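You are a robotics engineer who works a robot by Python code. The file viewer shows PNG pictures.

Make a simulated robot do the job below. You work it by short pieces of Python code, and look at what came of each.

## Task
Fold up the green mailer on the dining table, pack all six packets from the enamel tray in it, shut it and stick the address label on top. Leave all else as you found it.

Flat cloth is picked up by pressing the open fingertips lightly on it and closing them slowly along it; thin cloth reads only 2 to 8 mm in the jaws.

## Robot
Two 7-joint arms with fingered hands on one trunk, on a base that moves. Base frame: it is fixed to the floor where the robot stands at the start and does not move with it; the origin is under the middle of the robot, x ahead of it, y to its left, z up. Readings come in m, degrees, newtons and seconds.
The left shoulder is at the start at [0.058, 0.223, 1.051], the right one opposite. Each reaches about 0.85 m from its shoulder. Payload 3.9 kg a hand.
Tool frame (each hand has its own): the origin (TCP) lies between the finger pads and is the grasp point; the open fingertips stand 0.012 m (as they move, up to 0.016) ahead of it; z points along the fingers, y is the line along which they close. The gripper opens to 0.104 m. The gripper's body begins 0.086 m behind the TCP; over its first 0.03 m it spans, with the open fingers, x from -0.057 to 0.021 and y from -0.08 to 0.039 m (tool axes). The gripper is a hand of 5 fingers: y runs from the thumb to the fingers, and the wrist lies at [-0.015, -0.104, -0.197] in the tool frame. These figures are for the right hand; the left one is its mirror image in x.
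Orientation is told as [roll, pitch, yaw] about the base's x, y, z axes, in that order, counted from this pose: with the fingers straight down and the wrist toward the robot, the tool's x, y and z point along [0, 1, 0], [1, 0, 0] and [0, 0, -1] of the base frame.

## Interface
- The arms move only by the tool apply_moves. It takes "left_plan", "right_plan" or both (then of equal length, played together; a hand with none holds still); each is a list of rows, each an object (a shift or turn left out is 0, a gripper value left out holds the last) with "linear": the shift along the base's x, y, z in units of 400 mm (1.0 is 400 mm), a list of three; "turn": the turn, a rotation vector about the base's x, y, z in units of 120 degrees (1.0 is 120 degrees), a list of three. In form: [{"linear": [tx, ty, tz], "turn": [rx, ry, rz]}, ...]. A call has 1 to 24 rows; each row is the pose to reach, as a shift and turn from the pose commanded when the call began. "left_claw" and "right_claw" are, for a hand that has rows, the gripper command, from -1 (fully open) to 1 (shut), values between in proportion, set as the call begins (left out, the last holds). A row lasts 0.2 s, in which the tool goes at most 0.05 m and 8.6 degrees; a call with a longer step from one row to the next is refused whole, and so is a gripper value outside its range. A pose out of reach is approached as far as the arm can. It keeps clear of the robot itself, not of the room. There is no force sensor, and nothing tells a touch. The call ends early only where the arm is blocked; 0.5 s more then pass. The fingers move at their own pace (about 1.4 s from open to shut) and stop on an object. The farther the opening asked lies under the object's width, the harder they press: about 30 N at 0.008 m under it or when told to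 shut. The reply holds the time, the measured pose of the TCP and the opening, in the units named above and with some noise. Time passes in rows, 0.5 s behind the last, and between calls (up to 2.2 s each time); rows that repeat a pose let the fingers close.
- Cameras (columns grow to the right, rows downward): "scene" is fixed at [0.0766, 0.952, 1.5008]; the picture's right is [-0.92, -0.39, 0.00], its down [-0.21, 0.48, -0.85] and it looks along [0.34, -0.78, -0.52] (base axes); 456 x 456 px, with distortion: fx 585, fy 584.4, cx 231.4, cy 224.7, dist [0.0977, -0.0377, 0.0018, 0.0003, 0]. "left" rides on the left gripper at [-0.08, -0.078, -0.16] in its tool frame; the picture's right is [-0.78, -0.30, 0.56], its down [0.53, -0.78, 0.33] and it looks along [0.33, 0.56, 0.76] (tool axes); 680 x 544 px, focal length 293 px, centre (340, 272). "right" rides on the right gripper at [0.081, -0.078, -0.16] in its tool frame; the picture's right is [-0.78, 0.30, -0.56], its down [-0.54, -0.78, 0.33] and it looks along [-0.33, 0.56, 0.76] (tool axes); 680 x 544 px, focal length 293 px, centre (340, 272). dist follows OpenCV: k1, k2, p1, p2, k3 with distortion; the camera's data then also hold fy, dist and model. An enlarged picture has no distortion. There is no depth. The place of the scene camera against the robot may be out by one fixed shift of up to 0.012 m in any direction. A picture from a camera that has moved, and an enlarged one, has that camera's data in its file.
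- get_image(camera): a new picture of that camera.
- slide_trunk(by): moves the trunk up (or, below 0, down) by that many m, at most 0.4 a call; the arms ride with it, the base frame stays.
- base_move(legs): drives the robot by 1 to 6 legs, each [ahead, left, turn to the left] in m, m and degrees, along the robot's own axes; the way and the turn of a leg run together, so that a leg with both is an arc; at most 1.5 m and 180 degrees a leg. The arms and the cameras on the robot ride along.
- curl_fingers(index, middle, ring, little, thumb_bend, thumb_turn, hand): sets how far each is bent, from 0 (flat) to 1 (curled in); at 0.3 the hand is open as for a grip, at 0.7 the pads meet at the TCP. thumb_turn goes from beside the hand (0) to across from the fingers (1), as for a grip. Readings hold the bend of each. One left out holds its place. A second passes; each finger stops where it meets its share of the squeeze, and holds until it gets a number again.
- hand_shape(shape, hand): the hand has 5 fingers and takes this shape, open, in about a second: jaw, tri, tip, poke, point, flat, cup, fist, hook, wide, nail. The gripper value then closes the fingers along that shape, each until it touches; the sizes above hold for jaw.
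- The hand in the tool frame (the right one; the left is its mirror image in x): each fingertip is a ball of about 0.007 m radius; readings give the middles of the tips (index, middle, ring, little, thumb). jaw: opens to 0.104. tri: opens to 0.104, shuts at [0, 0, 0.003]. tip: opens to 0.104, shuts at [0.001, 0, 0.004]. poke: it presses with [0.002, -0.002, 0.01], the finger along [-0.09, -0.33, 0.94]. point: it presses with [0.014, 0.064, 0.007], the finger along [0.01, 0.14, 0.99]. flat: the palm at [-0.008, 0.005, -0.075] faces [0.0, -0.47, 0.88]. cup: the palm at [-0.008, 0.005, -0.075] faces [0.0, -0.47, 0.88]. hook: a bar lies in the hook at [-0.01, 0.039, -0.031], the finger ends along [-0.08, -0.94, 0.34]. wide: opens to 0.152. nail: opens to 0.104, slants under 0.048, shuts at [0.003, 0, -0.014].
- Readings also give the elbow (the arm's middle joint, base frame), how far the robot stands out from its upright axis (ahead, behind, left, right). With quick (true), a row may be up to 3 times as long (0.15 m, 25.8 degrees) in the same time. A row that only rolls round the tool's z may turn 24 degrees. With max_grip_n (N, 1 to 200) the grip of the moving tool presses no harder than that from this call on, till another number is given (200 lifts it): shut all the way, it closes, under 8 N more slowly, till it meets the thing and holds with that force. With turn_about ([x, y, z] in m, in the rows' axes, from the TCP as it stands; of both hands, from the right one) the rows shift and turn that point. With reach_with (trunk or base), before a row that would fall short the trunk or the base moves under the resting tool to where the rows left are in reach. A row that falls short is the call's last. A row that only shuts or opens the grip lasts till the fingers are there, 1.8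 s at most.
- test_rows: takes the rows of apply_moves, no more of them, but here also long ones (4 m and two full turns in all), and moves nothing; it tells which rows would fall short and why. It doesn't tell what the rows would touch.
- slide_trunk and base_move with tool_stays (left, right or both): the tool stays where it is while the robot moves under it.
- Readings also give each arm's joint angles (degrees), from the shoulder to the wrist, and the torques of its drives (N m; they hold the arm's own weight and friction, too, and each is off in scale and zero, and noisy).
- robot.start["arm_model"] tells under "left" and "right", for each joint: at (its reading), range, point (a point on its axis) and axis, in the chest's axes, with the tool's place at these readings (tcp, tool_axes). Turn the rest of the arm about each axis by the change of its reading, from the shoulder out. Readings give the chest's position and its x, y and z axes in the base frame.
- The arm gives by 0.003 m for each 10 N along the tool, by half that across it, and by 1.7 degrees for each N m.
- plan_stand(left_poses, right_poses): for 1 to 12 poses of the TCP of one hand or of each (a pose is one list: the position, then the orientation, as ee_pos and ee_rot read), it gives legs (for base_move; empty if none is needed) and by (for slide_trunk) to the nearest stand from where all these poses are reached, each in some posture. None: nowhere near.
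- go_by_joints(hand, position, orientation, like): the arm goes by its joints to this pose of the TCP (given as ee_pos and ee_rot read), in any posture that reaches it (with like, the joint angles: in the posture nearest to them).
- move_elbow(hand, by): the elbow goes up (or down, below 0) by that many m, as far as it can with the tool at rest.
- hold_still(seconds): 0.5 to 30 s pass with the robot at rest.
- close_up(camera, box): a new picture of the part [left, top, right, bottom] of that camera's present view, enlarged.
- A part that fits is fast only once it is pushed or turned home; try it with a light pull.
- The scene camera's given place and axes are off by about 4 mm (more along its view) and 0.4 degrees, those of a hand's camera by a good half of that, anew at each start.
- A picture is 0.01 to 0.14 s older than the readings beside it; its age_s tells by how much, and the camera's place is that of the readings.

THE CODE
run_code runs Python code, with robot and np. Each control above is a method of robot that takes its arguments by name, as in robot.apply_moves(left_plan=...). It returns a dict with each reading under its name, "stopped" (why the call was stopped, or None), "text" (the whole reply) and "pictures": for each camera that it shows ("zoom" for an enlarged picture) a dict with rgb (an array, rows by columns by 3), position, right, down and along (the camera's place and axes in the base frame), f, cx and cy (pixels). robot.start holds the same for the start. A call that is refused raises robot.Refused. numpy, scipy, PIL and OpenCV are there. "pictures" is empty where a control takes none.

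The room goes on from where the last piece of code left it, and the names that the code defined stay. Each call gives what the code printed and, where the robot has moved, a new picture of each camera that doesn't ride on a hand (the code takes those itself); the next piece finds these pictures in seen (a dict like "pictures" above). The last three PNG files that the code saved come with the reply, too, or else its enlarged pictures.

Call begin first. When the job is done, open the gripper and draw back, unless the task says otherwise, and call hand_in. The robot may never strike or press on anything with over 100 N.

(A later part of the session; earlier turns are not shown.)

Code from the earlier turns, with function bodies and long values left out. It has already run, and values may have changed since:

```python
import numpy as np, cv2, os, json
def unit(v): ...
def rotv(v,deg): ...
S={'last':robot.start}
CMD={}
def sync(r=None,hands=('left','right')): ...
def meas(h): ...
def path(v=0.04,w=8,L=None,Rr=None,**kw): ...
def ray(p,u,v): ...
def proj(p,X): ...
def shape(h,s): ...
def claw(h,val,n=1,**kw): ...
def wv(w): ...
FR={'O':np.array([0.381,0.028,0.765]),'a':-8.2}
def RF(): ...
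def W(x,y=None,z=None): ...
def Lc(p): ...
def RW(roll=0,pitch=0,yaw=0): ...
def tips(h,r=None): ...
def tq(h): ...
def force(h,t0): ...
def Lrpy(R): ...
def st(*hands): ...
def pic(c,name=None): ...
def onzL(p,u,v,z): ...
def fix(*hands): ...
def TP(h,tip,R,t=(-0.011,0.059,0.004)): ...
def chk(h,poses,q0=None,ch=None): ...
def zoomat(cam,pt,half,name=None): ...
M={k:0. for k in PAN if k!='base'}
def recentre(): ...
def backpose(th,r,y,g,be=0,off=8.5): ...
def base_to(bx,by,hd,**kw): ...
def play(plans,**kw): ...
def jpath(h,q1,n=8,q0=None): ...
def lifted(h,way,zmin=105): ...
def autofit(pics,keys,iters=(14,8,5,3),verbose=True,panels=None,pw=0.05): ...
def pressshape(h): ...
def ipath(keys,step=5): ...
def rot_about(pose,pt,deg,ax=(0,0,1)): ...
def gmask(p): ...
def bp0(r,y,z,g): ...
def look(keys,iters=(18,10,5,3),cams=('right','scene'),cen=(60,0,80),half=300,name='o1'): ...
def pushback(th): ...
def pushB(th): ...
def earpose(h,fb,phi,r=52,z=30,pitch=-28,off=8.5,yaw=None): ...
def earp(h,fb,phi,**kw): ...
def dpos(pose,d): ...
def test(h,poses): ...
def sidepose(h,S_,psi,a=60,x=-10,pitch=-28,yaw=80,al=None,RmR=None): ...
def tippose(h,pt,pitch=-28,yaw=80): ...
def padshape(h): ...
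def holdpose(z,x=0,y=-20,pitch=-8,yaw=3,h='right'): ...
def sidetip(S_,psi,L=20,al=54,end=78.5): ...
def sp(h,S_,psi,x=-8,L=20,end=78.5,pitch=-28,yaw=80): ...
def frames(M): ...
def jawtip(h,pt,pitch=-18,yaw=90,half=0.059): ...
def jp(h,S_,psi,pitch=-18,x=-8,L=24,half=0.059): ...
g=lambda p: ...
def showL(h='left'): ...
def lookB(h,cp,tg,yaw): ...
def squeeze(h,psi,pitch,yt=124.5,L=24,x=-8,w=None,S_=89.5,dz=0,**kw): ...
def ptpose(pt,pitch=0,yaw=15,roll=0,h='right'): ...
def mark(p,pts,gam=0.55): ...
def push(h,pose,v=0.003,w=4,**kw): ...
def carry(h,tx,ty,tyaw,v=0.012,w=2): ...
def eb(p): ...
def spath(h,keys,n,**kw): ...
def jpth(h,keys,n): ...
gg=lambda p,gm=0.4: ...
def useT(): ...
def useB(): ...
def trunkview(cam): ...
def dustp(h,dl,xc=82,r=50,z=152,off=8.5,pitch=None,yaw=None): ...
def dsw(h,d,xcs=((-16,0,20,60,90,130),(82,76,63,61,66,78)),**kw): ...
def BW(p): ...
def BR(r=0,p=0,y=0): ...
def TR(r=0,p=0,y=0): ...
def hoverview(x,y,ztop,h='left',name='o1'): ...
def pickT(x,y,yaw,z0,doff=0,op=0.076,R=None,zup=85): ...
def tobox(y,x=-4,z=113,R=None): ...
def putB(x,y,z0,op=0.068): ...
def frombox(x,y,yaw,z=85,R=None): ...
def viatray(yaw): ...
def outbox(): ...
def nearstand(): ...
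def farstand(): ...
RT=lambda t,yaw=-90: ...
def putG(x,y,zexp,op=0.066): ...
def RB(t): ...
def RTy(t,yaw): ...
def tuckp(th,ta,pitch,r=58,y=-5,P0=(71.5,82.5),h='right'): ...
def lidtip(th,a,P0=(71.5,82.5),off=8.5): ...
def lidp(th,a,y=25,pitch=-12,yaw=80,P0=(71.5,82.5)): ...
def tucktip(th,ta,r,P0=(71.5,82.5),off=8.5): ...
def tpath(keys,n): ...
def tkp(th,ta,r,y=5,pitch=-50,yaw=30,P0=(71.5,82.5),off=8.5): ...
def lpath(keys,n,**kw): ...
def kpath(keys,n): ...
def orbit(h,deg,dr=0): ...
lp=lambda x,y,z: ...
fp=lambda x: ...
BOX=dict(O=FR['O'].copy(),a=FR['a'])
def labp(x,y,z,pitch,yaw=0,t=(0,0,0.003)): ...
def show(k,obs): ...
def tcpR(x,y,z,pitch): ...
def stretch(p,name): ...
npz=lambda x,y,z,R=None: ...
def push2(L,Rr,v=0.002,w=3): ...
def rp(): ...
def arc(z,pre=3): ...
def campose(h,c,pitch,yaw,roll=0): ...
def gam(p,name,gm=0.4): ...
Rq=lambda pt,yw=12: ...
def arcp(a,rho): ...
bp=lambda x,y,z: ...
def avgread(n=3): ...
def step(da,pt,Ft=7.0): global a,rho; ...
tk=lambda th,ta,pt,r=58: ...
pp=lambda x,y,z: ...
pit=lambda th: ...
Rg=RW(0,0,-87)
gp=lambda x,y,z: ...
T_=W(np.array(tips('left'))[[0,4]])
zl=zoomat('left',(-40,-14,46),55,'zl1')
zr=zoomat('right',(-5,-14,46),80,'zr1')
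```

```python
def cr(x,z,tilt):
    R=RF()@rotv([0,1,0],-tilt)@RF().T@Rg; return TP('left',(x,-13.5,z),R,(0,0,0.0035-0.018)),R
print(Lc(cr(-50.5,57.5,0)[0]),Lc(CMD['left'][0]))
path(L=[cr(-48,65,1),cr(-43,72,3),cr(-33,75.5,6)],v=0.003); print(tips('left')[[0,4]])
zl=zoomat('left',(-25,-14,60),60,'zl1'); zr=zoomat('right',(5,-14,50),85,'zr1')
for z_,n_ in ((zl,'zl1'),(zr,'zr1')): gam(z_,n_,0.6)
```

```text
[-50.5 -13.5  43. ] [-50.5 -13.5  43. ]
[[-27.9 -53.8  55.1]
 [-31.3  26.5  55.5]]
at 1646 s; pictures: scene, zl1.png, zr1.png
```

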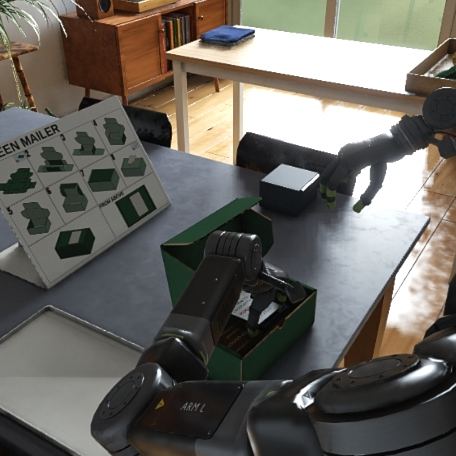

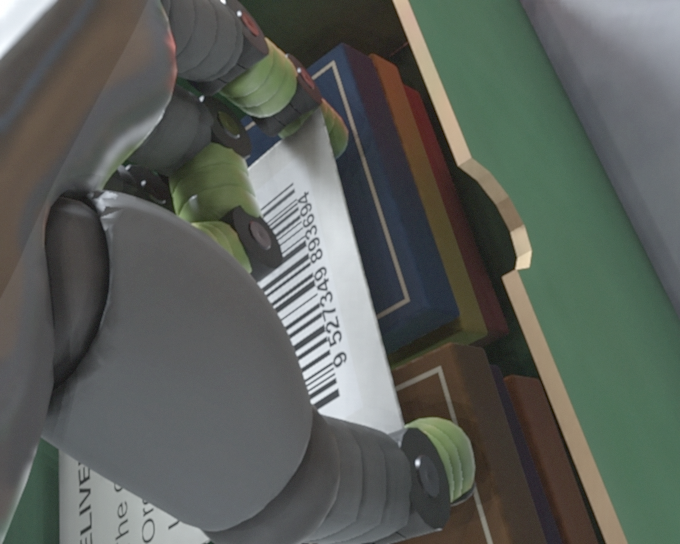

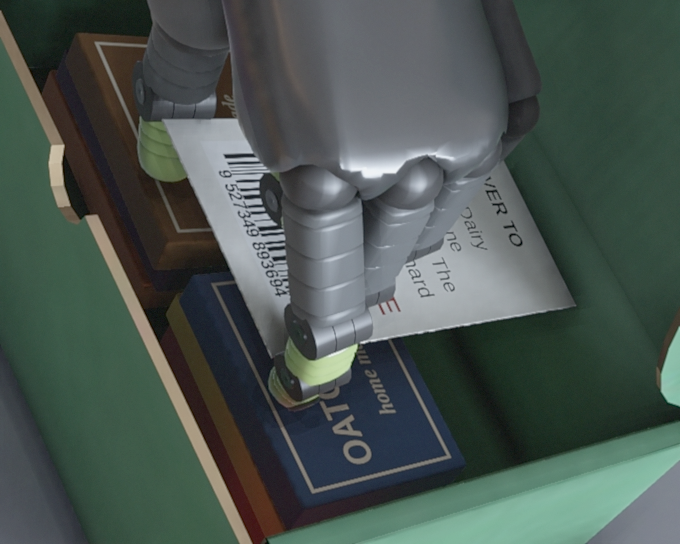

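```python
p,R=meas('left')
show('9',[(zl,340,358),(zr,228,176)]); show('4',[(zl,303,198),(zr,279,290)])
def ony(pic_,u,v,y):
    d=ray(pic_,u,v)@RF(); c=Lc(pic_['position']); return np.round(c+d*(y-c[1])/d[1],1)
print(ony(zr,162,119,24),ony(zr,577,307,-49),ony(zr,577,307,-52))
path(L=[cr(-28,82,8),cr(-19,81,11)],v=0.003); print(tips('left')[[0,4]])
zl=zoomat('left',(-15,-14,60),60,'zl1'); zr=zoomat('right',(15,-14,50),85,'zr1')
for z_,n_ in ((zl,'zl1'),(zr,'zr1')): gam(z_,n_,0.6)
```

```text
9 [-28.8   8.6  72.3] tool [  3.6 -22.3 -13.2] [array([ 2.4, -0.9]), array([ 1.7, -0.8])]
4 [-28.4 -29.1  69.5] tool [  1.8  15.4 -10.2] [array([ 3.1, -1.1]), array([ 2.5, -1.2])]
[-43.7  24.   78.6] [ 69.  -49.   67.1] [ 63.6 -52.   72.9]
[[-12.8 -54.4  62.9]
 [-16.4  25.9  62.8]]
at 1648 s; pictures: scene, zl1.png, zr1.png
```

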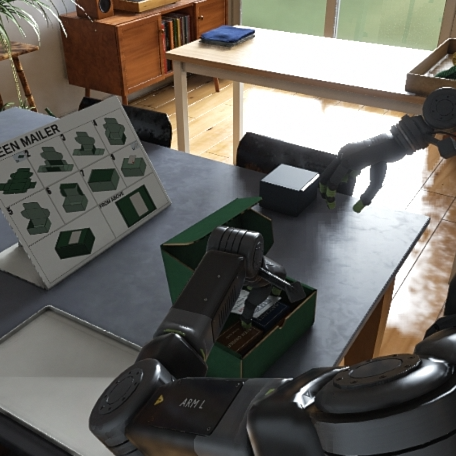

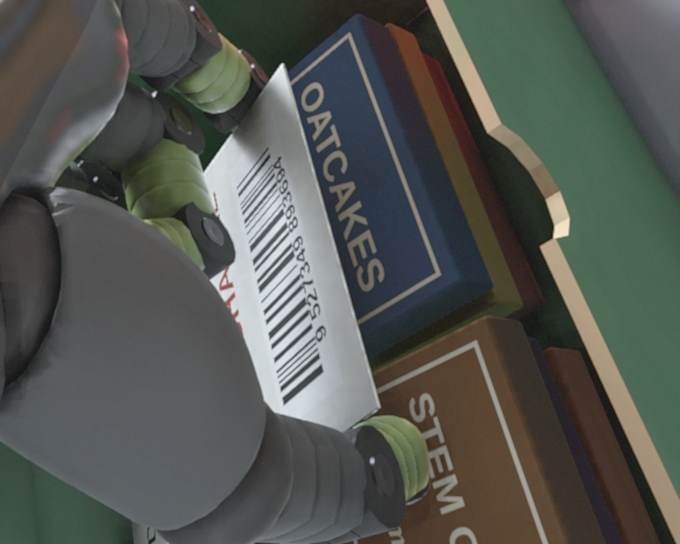

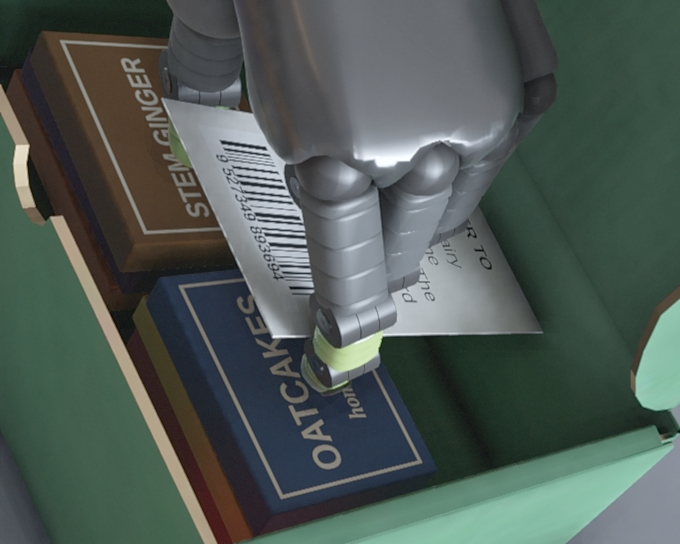

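```python
p,R=meas('left')
a1=show('nearL',[(zl,380,408),(zr,162,98)]); a2=show('nearR',[(zl,283,63),(zr,274,338)]); show('barTL',[(zl,283,404),(zr,268,146)]); show('9',[(zl,320,335),(zr,224,156)])
NR=Lc(p+R@a2)
d=ray(zr,543,332)@RF(); c=Lc(zr['position'])
for t in np.arange(280,400,1.):
    X=c+d*t
    if abs(np.linalg.norm(X-NR)-114)<0.5: print('farR',np.round(X,1))
print(S['last']['left_width'])
```

```text
nearL [-35.9  24.9  86.9] tool [-14.3 -40.  -24.2] [array([ 5.5, -2.3]), array([ 3.4, -1.6])]
nearR [-35.  -51.3  82.3] tool [-18.2  36.1 -19.1] [array([ 4.7, -1.9]), array([ 4., -2.])]
barTL [-7.7 13.1 79.5] tool [ 11.3 -27.  -11.5] [array([ 3.3, -1.5]), array([ 2.1, -1.3])]
9 [-25.    6.9  83.7] tool [ -5.1 -21.6 -18.9] [array([ 4. , -1.7]), array([ 2.6, -1.4])]
0.064
at 1648 s; pictures: none, as the robot has not moved
```

```python
print(ony(zr,543,332,-50),ony(zr,543,332,-53))
path(L=[cr(-29,86,8),cr(-36,100,3)],v=0.003); print(tips('left')[[0,4]])
zl=zoomat('left',(-15,-14,90),60,'zl1'); zr=zoomat('right',(5,-14,75),95,'zr1'); zs=zoomat('scene',(0,-10,80),100,'zs1')
for z_,n_ in ((zl,'zl1'),(zr,'zr1')): gam(z_,n_,0.6)
```

```text
[ 73.5 -50.   53.9] [ 68.  -53.   59.9]
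[[-31.7 -54.5  78.7]
 [-34.9  25.7  79.3]]
at 1650 s; pictures: scene, zs1.png, zl1.png, zr1.png
```

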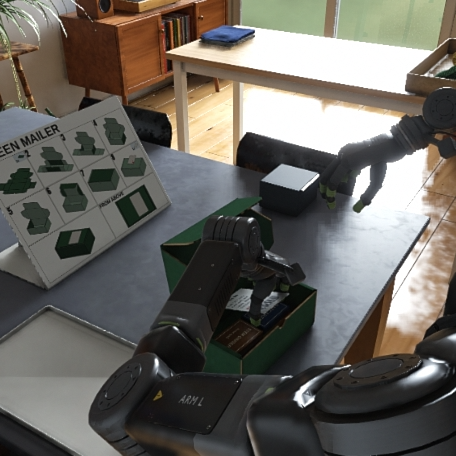

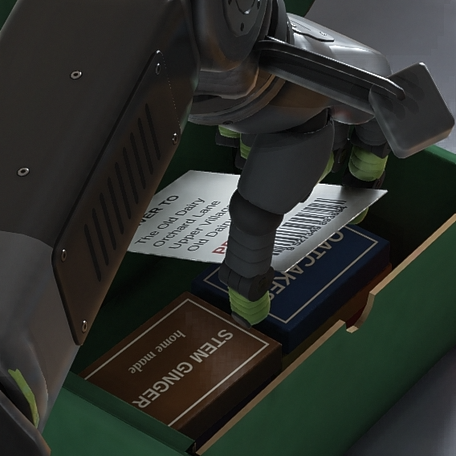

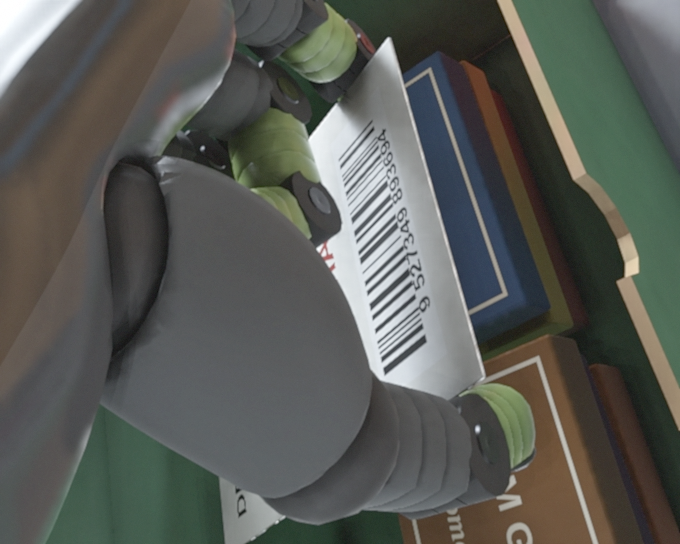

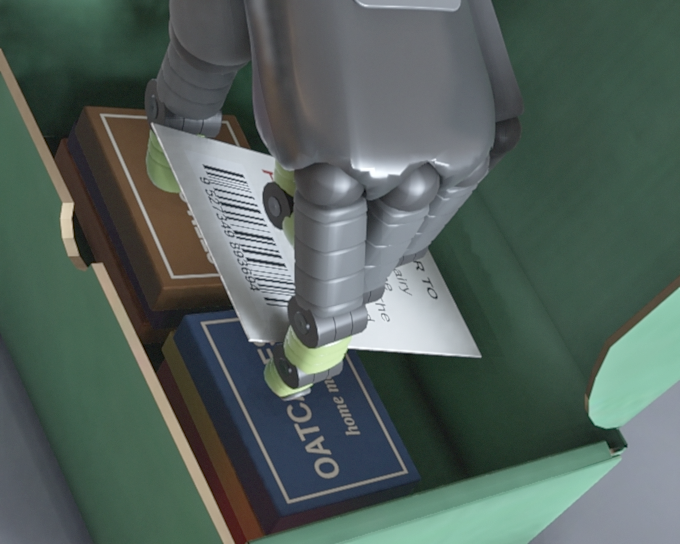

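```python
p,R=meas('left')
a1=show('nearL',[(zl,485,377),(zr,151,123)]); a2=show('nearR',[(zl,390,38),(zr,251,343)]); a3=show('farR',[(zr,481,357),(zs,190,170)])
path(L=[cr(-46,130,6),cr(-70,165,12),cr(-110,185,15)],Rr=[None,(W(-90,-230,230),RW(0,-25,50)),None],v=0.006)
zl=zoomat('left',(-80,-14,175),60,'zl1'); zr=zoomat('right',(-60,-14,170),95,'zr1'); pr=pic('right','r1'); st()
```

```text
nearL [-52.2  24.4 105.6] tool [-15.7 -39.8 -24. ] [array([ 6.2, -1.7]), array([ 3.7, -1. ])]
nearR [-51.5 -51.8  99.8] tool [-18.8  36.3 -17.9] [array([ 4.3, -1.2]), array([ 3.4, -1.2])]
farR [ 53.1 -50.4  63.3] tool [83.6 39.8 24. ] [array([ 0.2, -0.1]), array([0.1, 0.1])]
L tcp [-105.3  -13.5  169.1] rpy [ 14.8  -0.9 -87.1] err [ 0.9  0.  -1.9] w 0.064 bend [0.44, 0.94, 0.96, 0.97, 0.45, 1.0] q [ 58  18 -63 105  44 -75   3]
R tcp [ -89.2 -231.   230.7] rpy [  0.  -25.   49.6] err [ 0.8 -1.   0.7] w 0.0338 bend [0.56, 0.57, 0.95, 0.96, 0.58, 1.0] q [ 54  45 -34  72 110 -74 -62]
at 1656 s; pictures: scene, zl1.png, zr1.png, r1.png
```

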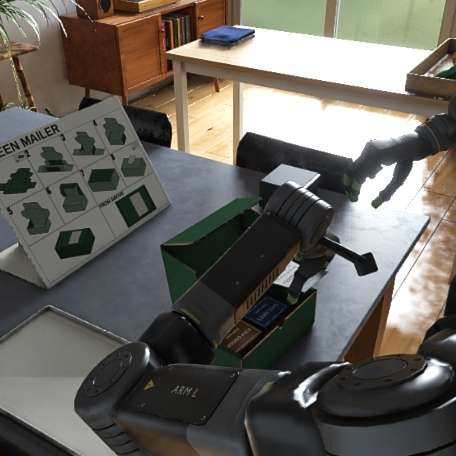

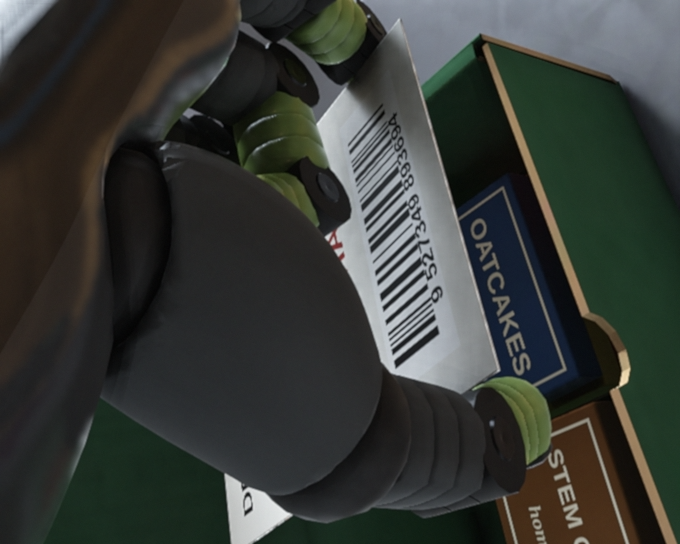

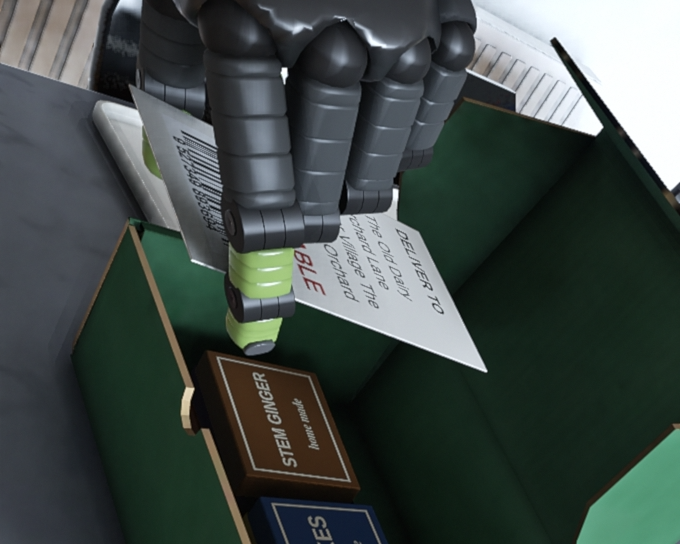

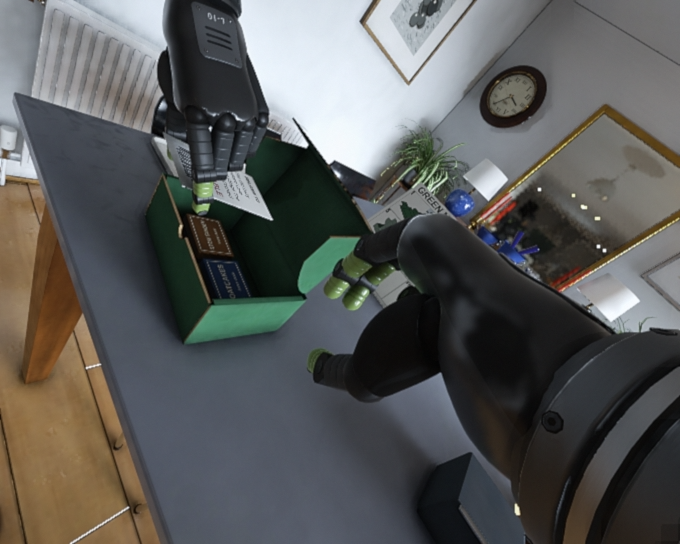

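```python
LT_={'nl':a1,'nr':a2,'fr':a3}
pr_=(W(-190,-190,260),RW(0,-25,10)); test('right',[pr_])
path(Rr=[pr_],v=0.02)
base_to(-540,-110,-22); sync(); st()
useT(); base_to(-490,-120,-20); sync(); st()
pl=pic('left','l1'); pr=pic('right','r1')
```

```text
every row is in reach
base [-0.1815, 0.2341, -37.5] None chest [-563.7 -107.9  432.5]
L tcp [-132.8 -330.2  168.6] rpy [ 14.8  -0.8 -87.5] err [0. 0. 0.] w 0.064 bend [0.44, 0.94, 0.96, 0.97, 0.45, 1.0] q [ 58  18 -63 105  44 -75   3]
R tcp [-220.4 -505.   260.4] rpy [  0.  -25.1   9.6] err [0. 0. 0.] w 0.0338 bend [0.56, 0.57, 0.95, 0.96, 0.58, 1.0] q [ 32  78 -32 128  61 -36  22]
base [-0.1231, -0.0249, -27.4] None chest [-512.3 -114.   432.9]
L tcp [ -69.9 -313.   170.8] rpy [ 14.8  -1.  -84.5] err [0. 0. 0.] w 0.064 bend [0.44, 0.94, 0.96, 0.97, 0.45, 1.0] q [ 58  18 -62 105  44 -75   2]
R tcp [-147.  -490.   259.5] rpy [  0.  -25.1  12.6] err [0. 0. 0.] w 0.0338 bend [0.56, 0.57, 0.95, 0.96, 0.58, 1.0] q [ 32  78 -32 128  61 -35  22]
at 1663 s; pictures: scene, l1.png, r1.png
```

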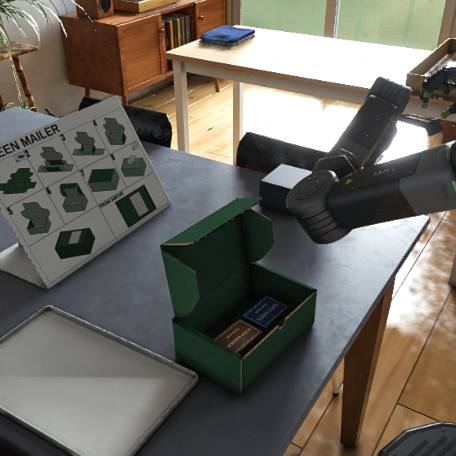

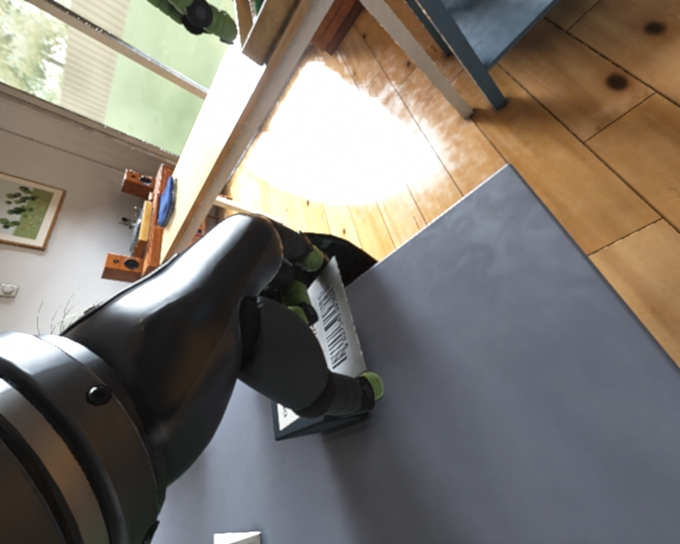

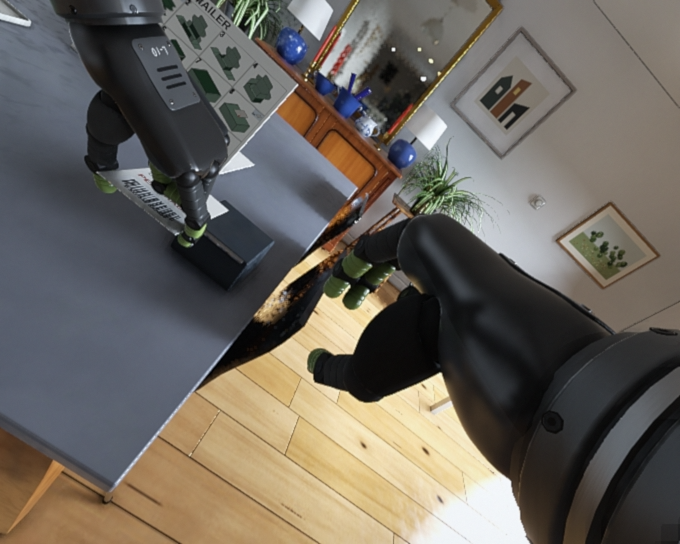

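```python
o_=(a1+a2)/2; u_=unit(a3-a2); v_=unit(a1-a2); u_=unit(u_-v_*(u_@v_)); Rlab=np.stack([u_,v_,np.cross(u_,v_)],1)
def labL(x,y,z,nose=3,yaw=0):
    Rw=RF()@rotv([0,0,1],yaw)@rotv([0,1,0],nose); R=Rw@Rlab.T; return W(x,y,z)-R@o_,R
w_=[labL(0,-335,130),labL(40,-335,95)]; print(Lrpy(w_[1][1])); chk('left',w_+[labL(40,-335,78)],S['last']['left_joint angles']); test('left',w_+[labL(40,-335,78)])
```

```text
[ 19.1  -5.1 -89.3]
   [  23.2 -337.7  116. ] [ 59.  17. -66.  83.  50. -52. -17.] 40 0.0 elbow [-117.6   71.1  269.5]
   [  63.2 -337.7   81. ] [ 59.  14. -66.  70.  56. -46. -28.] 37 0.0 elbow [-120.6   55.6  266.4]
   [  63.2 -337.7   64. ] [ 58.  14. -67.  68.  56. -44. -29.] 37 0.0 elbow [-124.6   53.2  260.2]
every row is in reach
at 1663 s; pictures: scene
```

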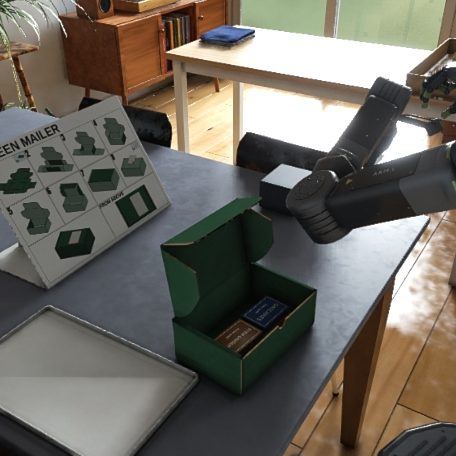

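```python
path(L=w_[:1]+[labL(36,-335,105)],Rr=[(W(-60,-490,170),RW(0,-40,35)),None],v=0.012); fix('left'); print(tips('left')[[0,4]])
zr=zoomat('right',(90,-335,85),85,'zr1'); zl=zoomat('left',(70,-335,85),70,'zl1'); gam(zr,'zr1',0.6); gam(zl,'zl1',0.6)
```

```text
[[  62.7 -380.1   92.2]
 [  61.9 -300.    86.2]]
at 1667 s; pictures: scene, zr1.png, zl1.png
```

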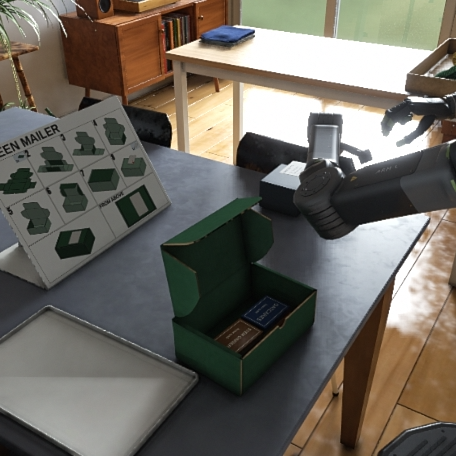

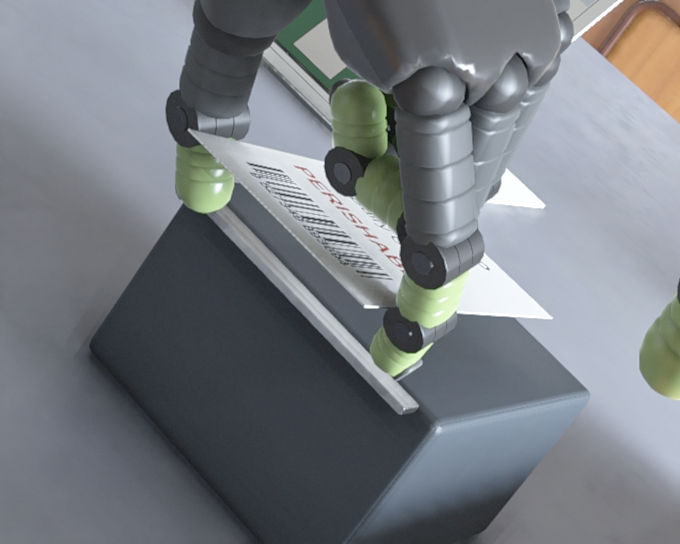

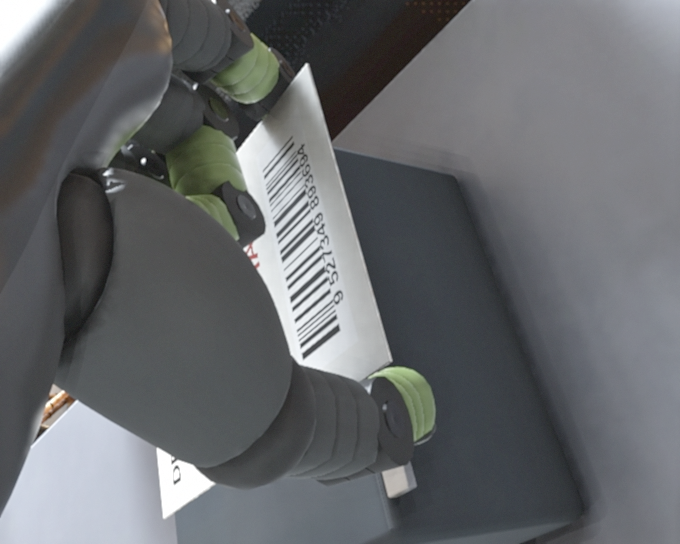

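```python
p,R=meas('left')
show('nearL',[(zl,393,364),(zr,188,129)]); show('nearR',[(zl,307,63),(zr,364,308)])
print('barR',onzL(zr,404,411,73.5),'barL',onzL(zl,392,498,73.5),'disp corner',onzL(zr,437,428,74.5),onzL(zr,589,395,74.5),'farR',ony(zr,554,319,-375))
path(L=[labL(37,-334,86,nose=2)],v=0.004); print(tips('left')[[0,4]])
zr=zoomat('right',(100,-335,78),85,'zr1'); zs=zoomat('scene',(110,-335,78),90,'zs1'); gam(zr,'zr1',0.6)
```

```text
nearL [  40.7 -298.   105.3] tool [-13.5 -41.  -21.8] [array([-3.3, -0.2]), array([-2.3,  0.7])]
nearR [  39.7 -374.9  106.1] tool [-17.3  35.7 -16.8] [array([-1.8, -0.1]), array([-1.6,  0.8])]
barR [  79.2 -385.4   73.5] barL [  84.8 -284.6   73.5] disp corner [  84.8 -394.8   74.5] [ 191.2 -394.5   74.5] farR [ 162.5 -375.    97. ]
[[  63.8 -379.1   74.8]
 [  63.  -299.    68.6]]
at 1669 s; pictures: scene, zs1.png, zr1.png
```

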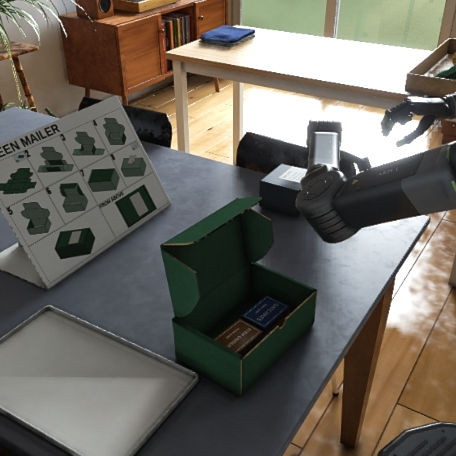

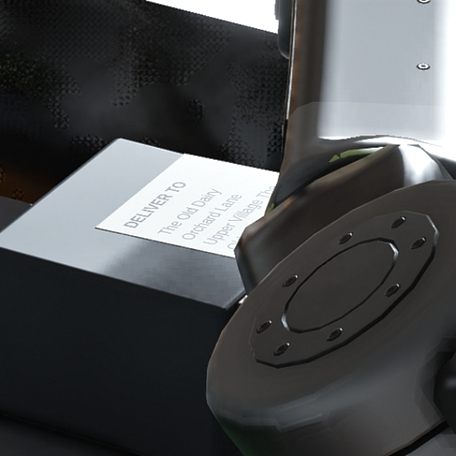

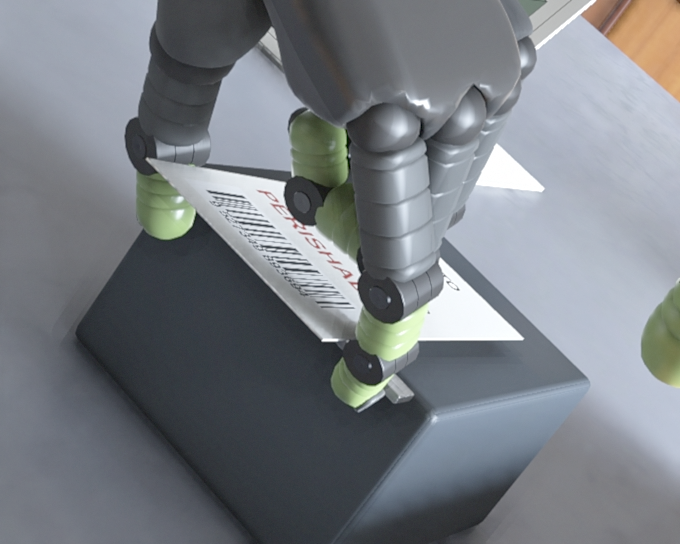

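```python
path(L=[labL(38,-334,75.5,nose=0)],v=0.002); print(tips('left')[[0,4]])
zr0=zoomat('right',(100,-335,78),85,'zr0'); gam(zr0,'zr0',0.6)
claw('left',wv(0.074),n=3); claw('left',wv(0.082),n=3); claw('left',wv(0.098),n=3)
path(L=[labL(34,-334,110,nose=0),labL(0,-280,150,nose=0)],v=0.008)
zr=zoomat('right',(100,-335,78),85,'zr1'); gam(zr,'zr1',0.6); zl=zoomat('left',(100,-335,78),85,'zl1')
```

```text
[[  64.3 -379.3   64.6]
 [  63.8 -299.3   58.5]]
at 1682 s; pictures: scene, zr0.png, zr1.png, zl1.png
```

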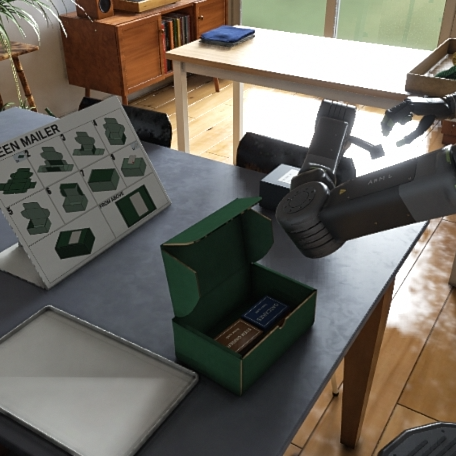

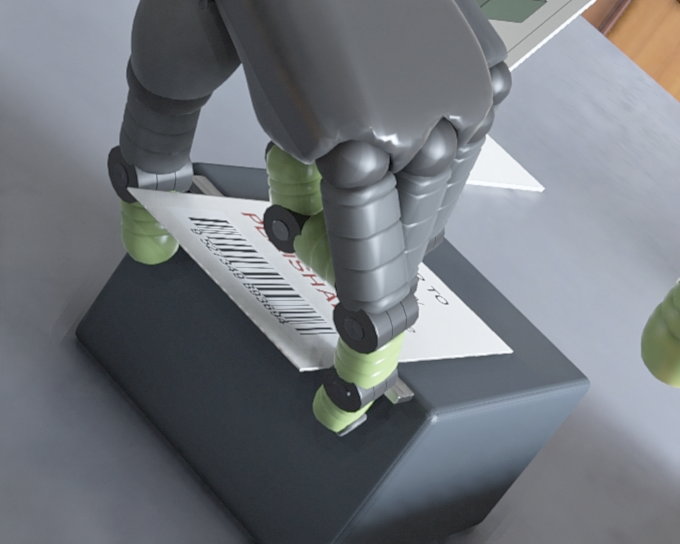

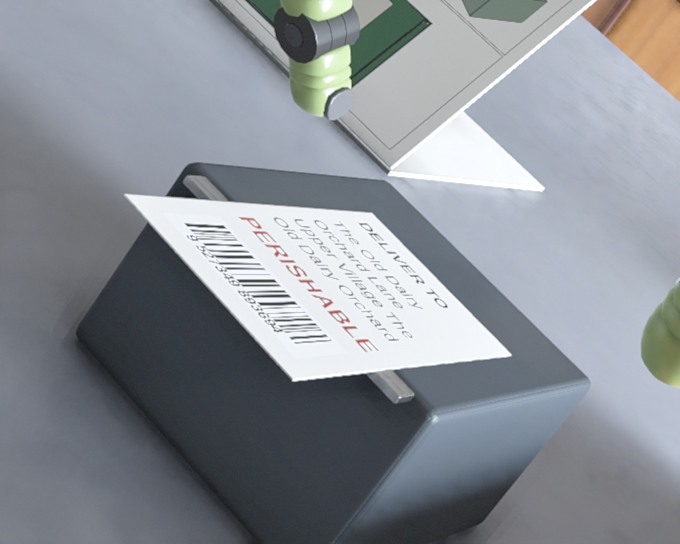

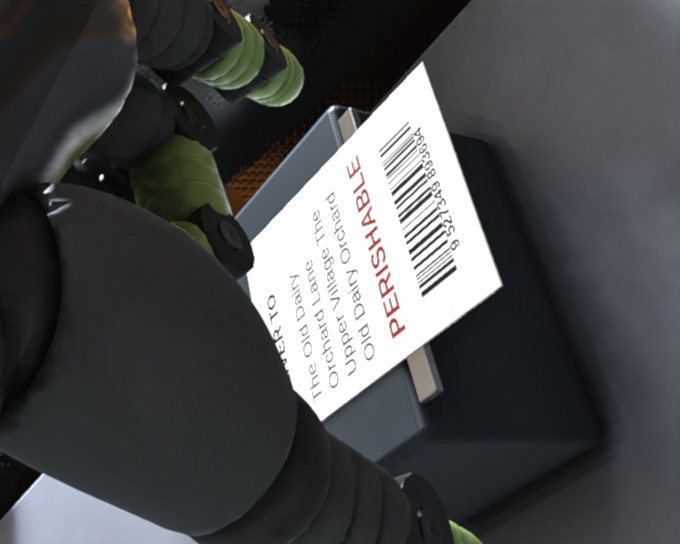

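```python
pl_=(W(-130,-260,220),RW(0,-15,-75)); pr_=(W(-150,-490,260),RW(0,-25,12)); test('left',[pl_])
shape('left','point')
path(L=[pl_],Rr=[pr_],v=0.02,max_grip_n=200)
useB(); base_to(-545,-110,-22); base_to(-520,190,-20); sync(); st()
M.update(lid=-15.7,tuck=79.); look(['x','y','yaw','lid','tuck','DL','DR','F'],cams=('right','left','scene'),cen=(0,0,100),half=170); print({k:round(float(M[k]),1) for k in ('x','y','yaw','lid','tuck','DL','DR','F')})
```

```text
every row is in reach
base [-0.1771, 0.2447, -37.1] None chest [-561.1  -93.6  433.8]
base [-0.0732, 0.5226, -36.1] None chest [-534.6  198.6  431.9]
L tcp [-154.1   39.9  223.9] rpy [ -0.1 -14.9 -76.5] err [0. 0. 0.] w 0.0 bend [0.29, 1.0, 1.0, 1.0, 0.99, 0.87] q [ 48  30 -51 127  48 -71  19]
R tcp [-183.6 -187.3  257.6] rpy [  0.1 -25.1  10.7] err [0. 0. 0.] w 0.0338 bend [0.56, 0.57, 0.95, 0.96, 0.58, 1.0] q [ 35  79 -37 129  59 -34  25]
{'x': -0.4, 'y': 1.4, 'yaw': 0.1, 'lid': -14.4, 'tuck': 78.5, 'DL': 86.5, 'DR': 86.9, 'F': 87.9} n 1045 med 1.0
{'x': -0.4, 'y': 1.4, 'yaw': 0.1, 'lid': -14.4, 'tuck': 78.5, 'DL': 86.5, 'DR': 86.9, 'F': 87.9}
at 1692 s; pictures: scene, o1.png
```

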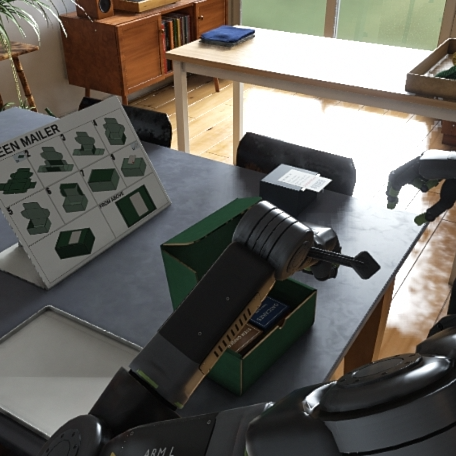

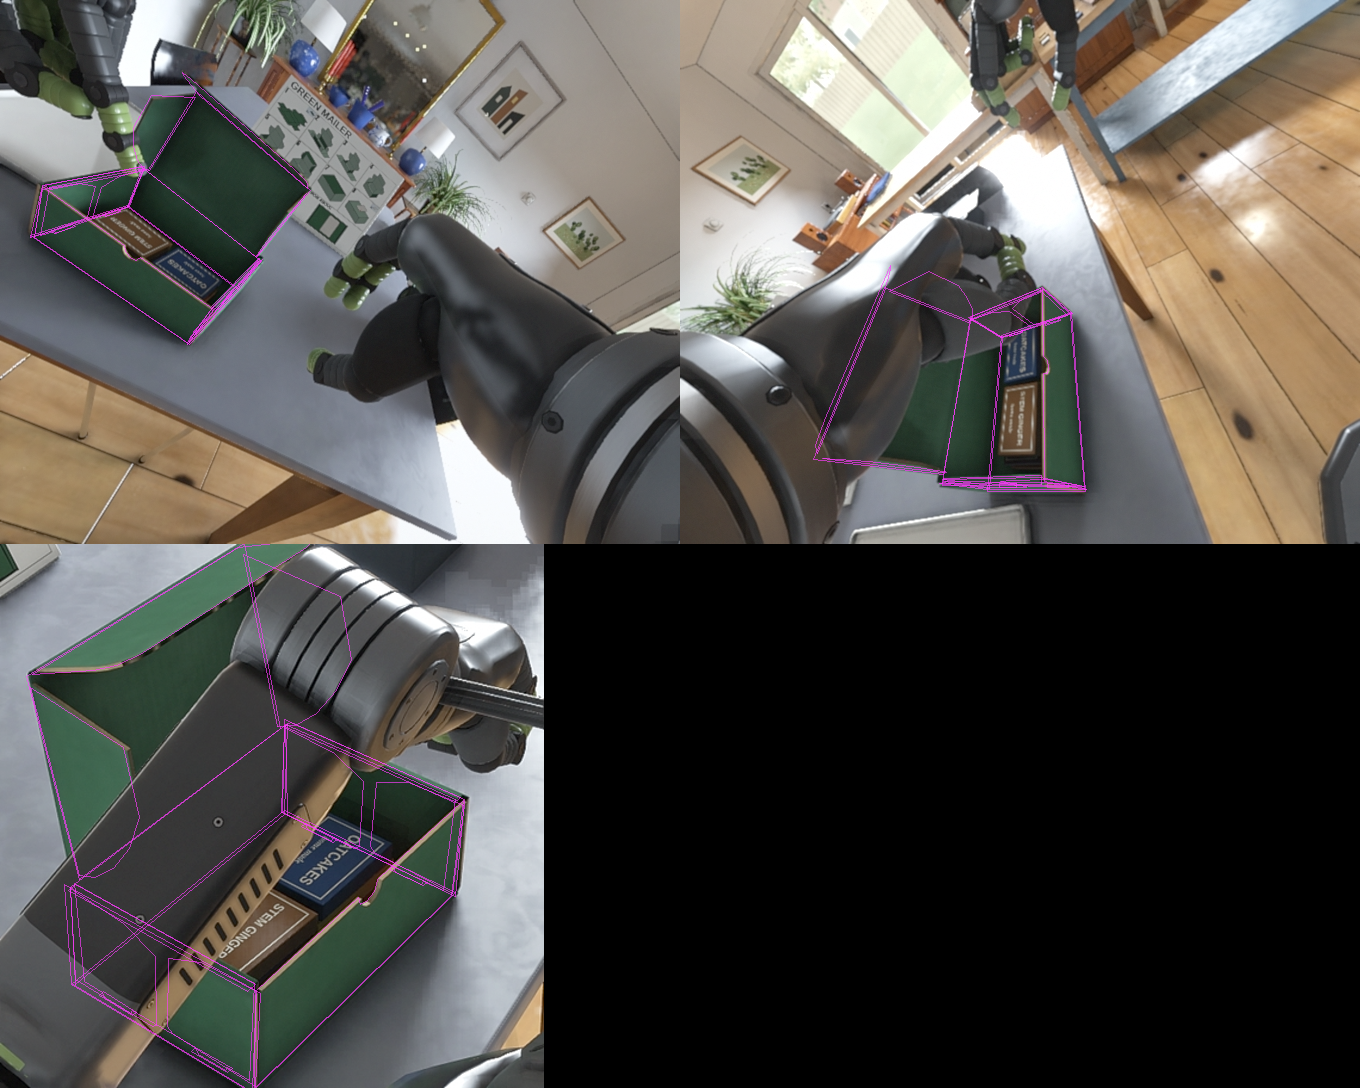

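```python
recentre(); BOX['O']=FR['O'].copy(); BOX['a']=FR['a']
Rp=RW(0,-28,-85)
wl=[pp(-90,150,200),pp(10,150,140),pp(22,113,102)]; test('left',wl)
wr=[(W(-110,-40,280),RW(0,-45,5)),tk(-13.4,78.5,pit(-14),r=112)]; test('right',wr)
path(L=wl[:2],v=0.025); path(L=wl[2:],v=0.012); fix('left')
claw('right',wv(0.04),n=3); path(Rr=wr,v=0.02); fix('right'); st(); print(tips('left')[0])
tL=tq('left')
for z in (96,92,89,87):
    push('left',pp(22,112,z),v=0.003); print(z,tips('left')[0],force('left',tL))
path(Rr=[tk(-13.4,78.5,pit(-14))],v=0.008)
zl=zoomat('left',(22,108,88),50,'zl1'); zr=zoomat('right',(45,-20,248),60,'zr1'); zs=zoomat('scene',(20,0,150),170,'zs1')
```

```text
frame in table coords [-32.7 171.    0. ] -6.928770351643077
every row is in reach
every row is in reach
L tcp [ 32.4 173.4  68.8] rpy [  0.1 -27.9 -85.1] err [ 1.4  2.1 -1.6] w 0.0 bend [0.29, 1.0, 1.0, 1.0, 0.99, 0.87] q [ 33  42 -38  80 109 -48 -70]
R tcp [  1.2 -20.6 265.4] rpy [  0.1 -45.5  -0.2] err [ 1.2 -0.6 -1.1] w 0.0381 bend [0.55, 0.55, 0.95, 0.96, 0.55, 1.0] q [ 38  22 -45 114  -5 -53  44]
[ 23.4 117.9  93.2]
96 [ 24.9 115.6  88.3] [0.2 0.3 0. ]
92 [ 24.6 112.6  90.5] [ 0.3 -2.1 -0.2]
89 [ 24.9 113.5  88.4] [0.6 0.3 3.3]
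87 [ 24.  114.6  87.1] [ 0.4 -0.3  4.9]
at 1709 s; pictures: scene, zl1.png, zr1.png, zs1.png
```

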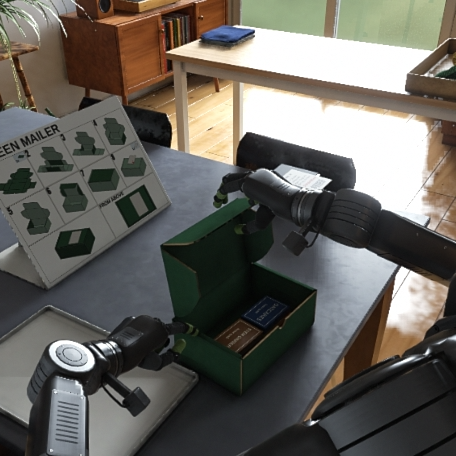

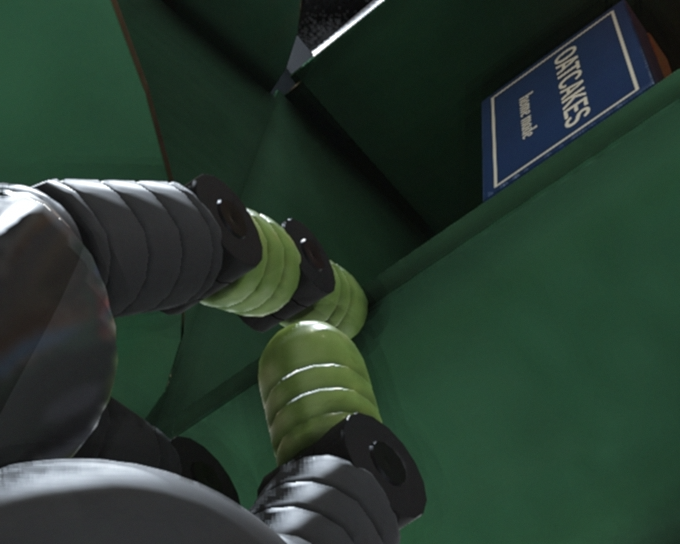

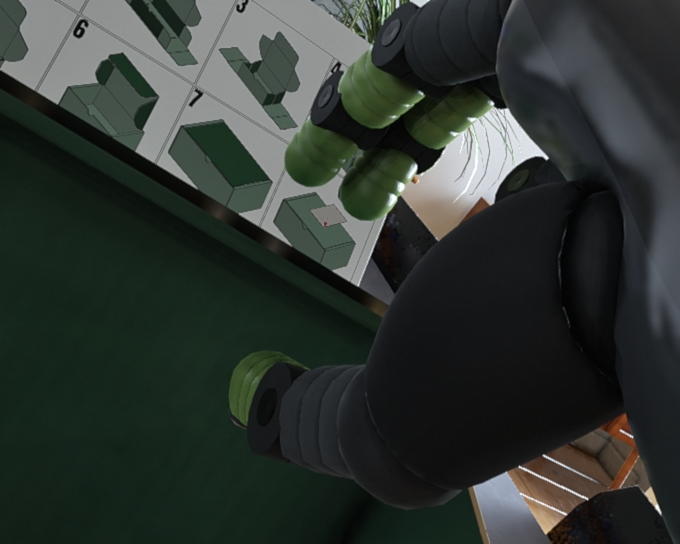

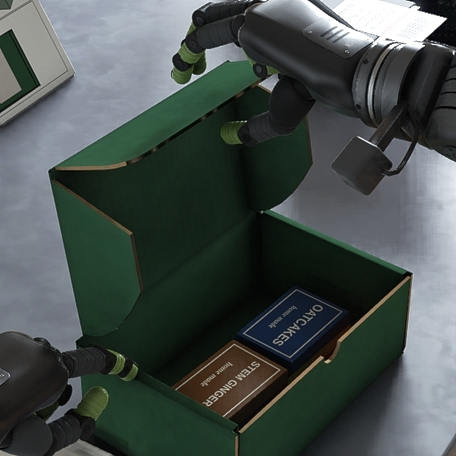

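```python
claw('right',1,n=8,max_grip_n=8); tR=tq('right')
path(Rr=[tk(th,78.5,pit(th)) for th in (-8,-3,2,7,12,17,22)],v=0.005); st(); print(force('left',tL))
zl=zoomat('left',(45,104,95),50,'zl1'); zs=zoomat('scene',(20,0,130),160,'zs1'); pr=pic('right','r1')
```

```text
L tcp [ 32.9 172.6  56.5] rpy [ -0.  -28.7 -84.9] err [2.  2.3 1.1] w 0.0962 bend [0.29, 1.0, 1.0, 1.0, 0.99, 0.87] q [ 32  40 -37  77 110 -49 -74]
R tcp [-41.3 -17.4 203.5] rpy [  1.3 -71.9  -1.2] err [-0.8  2.6  2.2] w 0.0 bend [0.67, 0.7, 1.0, 1.0, 0.7, 1.0] q [  0  -2 -16 106 -55   6  54]
[0.7 0.7 5. ]
at 1717 s; pictures: scene, zl1.png, zs1.png, r1.png
```

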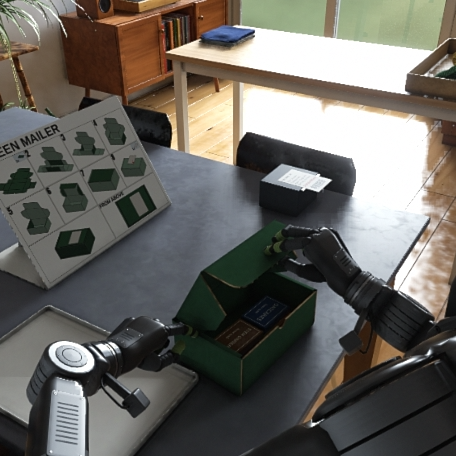

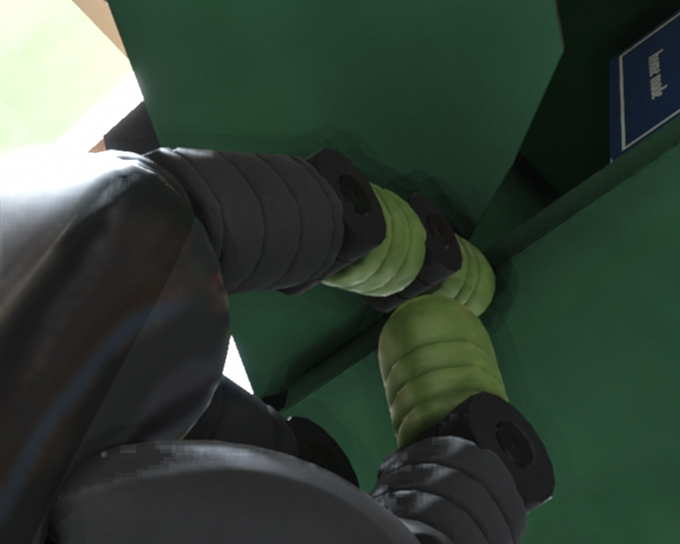

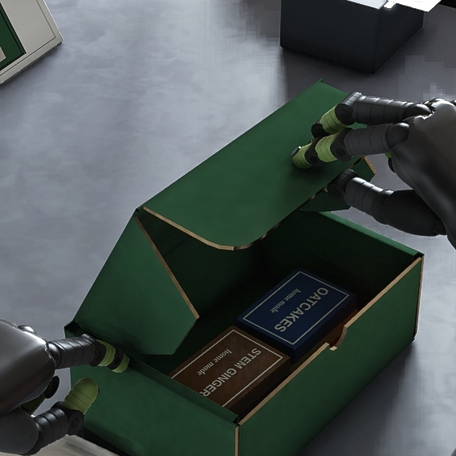

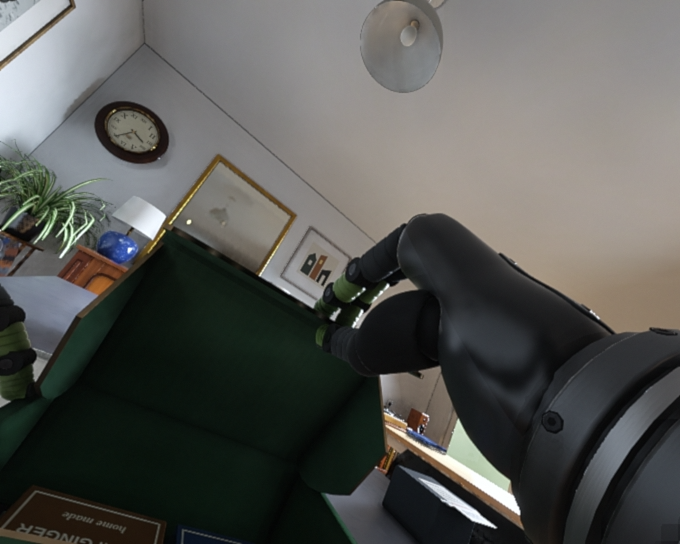

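```python
path(Rr=[tk(th,78.5,pit(th)) for th in (27,32,37,42,46)],v=0.005); st(); print(force('left',tL))
push('left',pp(22,120,110),v=0.005); path(L=[pp(22,160,150)],v=0.015)
M.update(lid=45.); look(['x','y','yaw','lid','tuck','DL','DR'],cams=('right','left','scene'),cen=(0,0,100),half=150); print({k:round(float(M[k]),1) for k in ('x','y','yaw','lid','tuck','DL','DR','F')})
```

```text
L tcp [ 32.  171.6  56.3] rpy [  0.  -28.5 -85.1] err [1.1 1.4 0.9] w 0.0962 bend [0.29, 1.0, 1.0, 1.0, 0.99, 0.87] q [ 32  40 -37  77 110 -48 -74]
R tcp [-81.2 -18.9 150.3] rpy [ -0.2 -85.9  -0.1] err [-1.9  1.1  4.3] w 0.0 bend [0.66, 0.69, 1.0, 1.0, 0.7, 1.0] q [  3  14 -35  90  30  41 -21]
[1.  0.4 3.2]
{'x': 9.2, 'y': -1.4, 'yaw': 2.9, 'lid': 51.4, 'tuck': 61.7, 'DL': 88.3, 'DR': 90.5} n 633 med 1.2
{'x': 9.2, 'y': -1.4, 'yaw': 2.9, 'lid': 51.4, 'tuck': 61.7, 'DL': 88.3, 'DR': 90.5, 'F': 87.9}
at 1726 s; pictures: scene, o1.png
```

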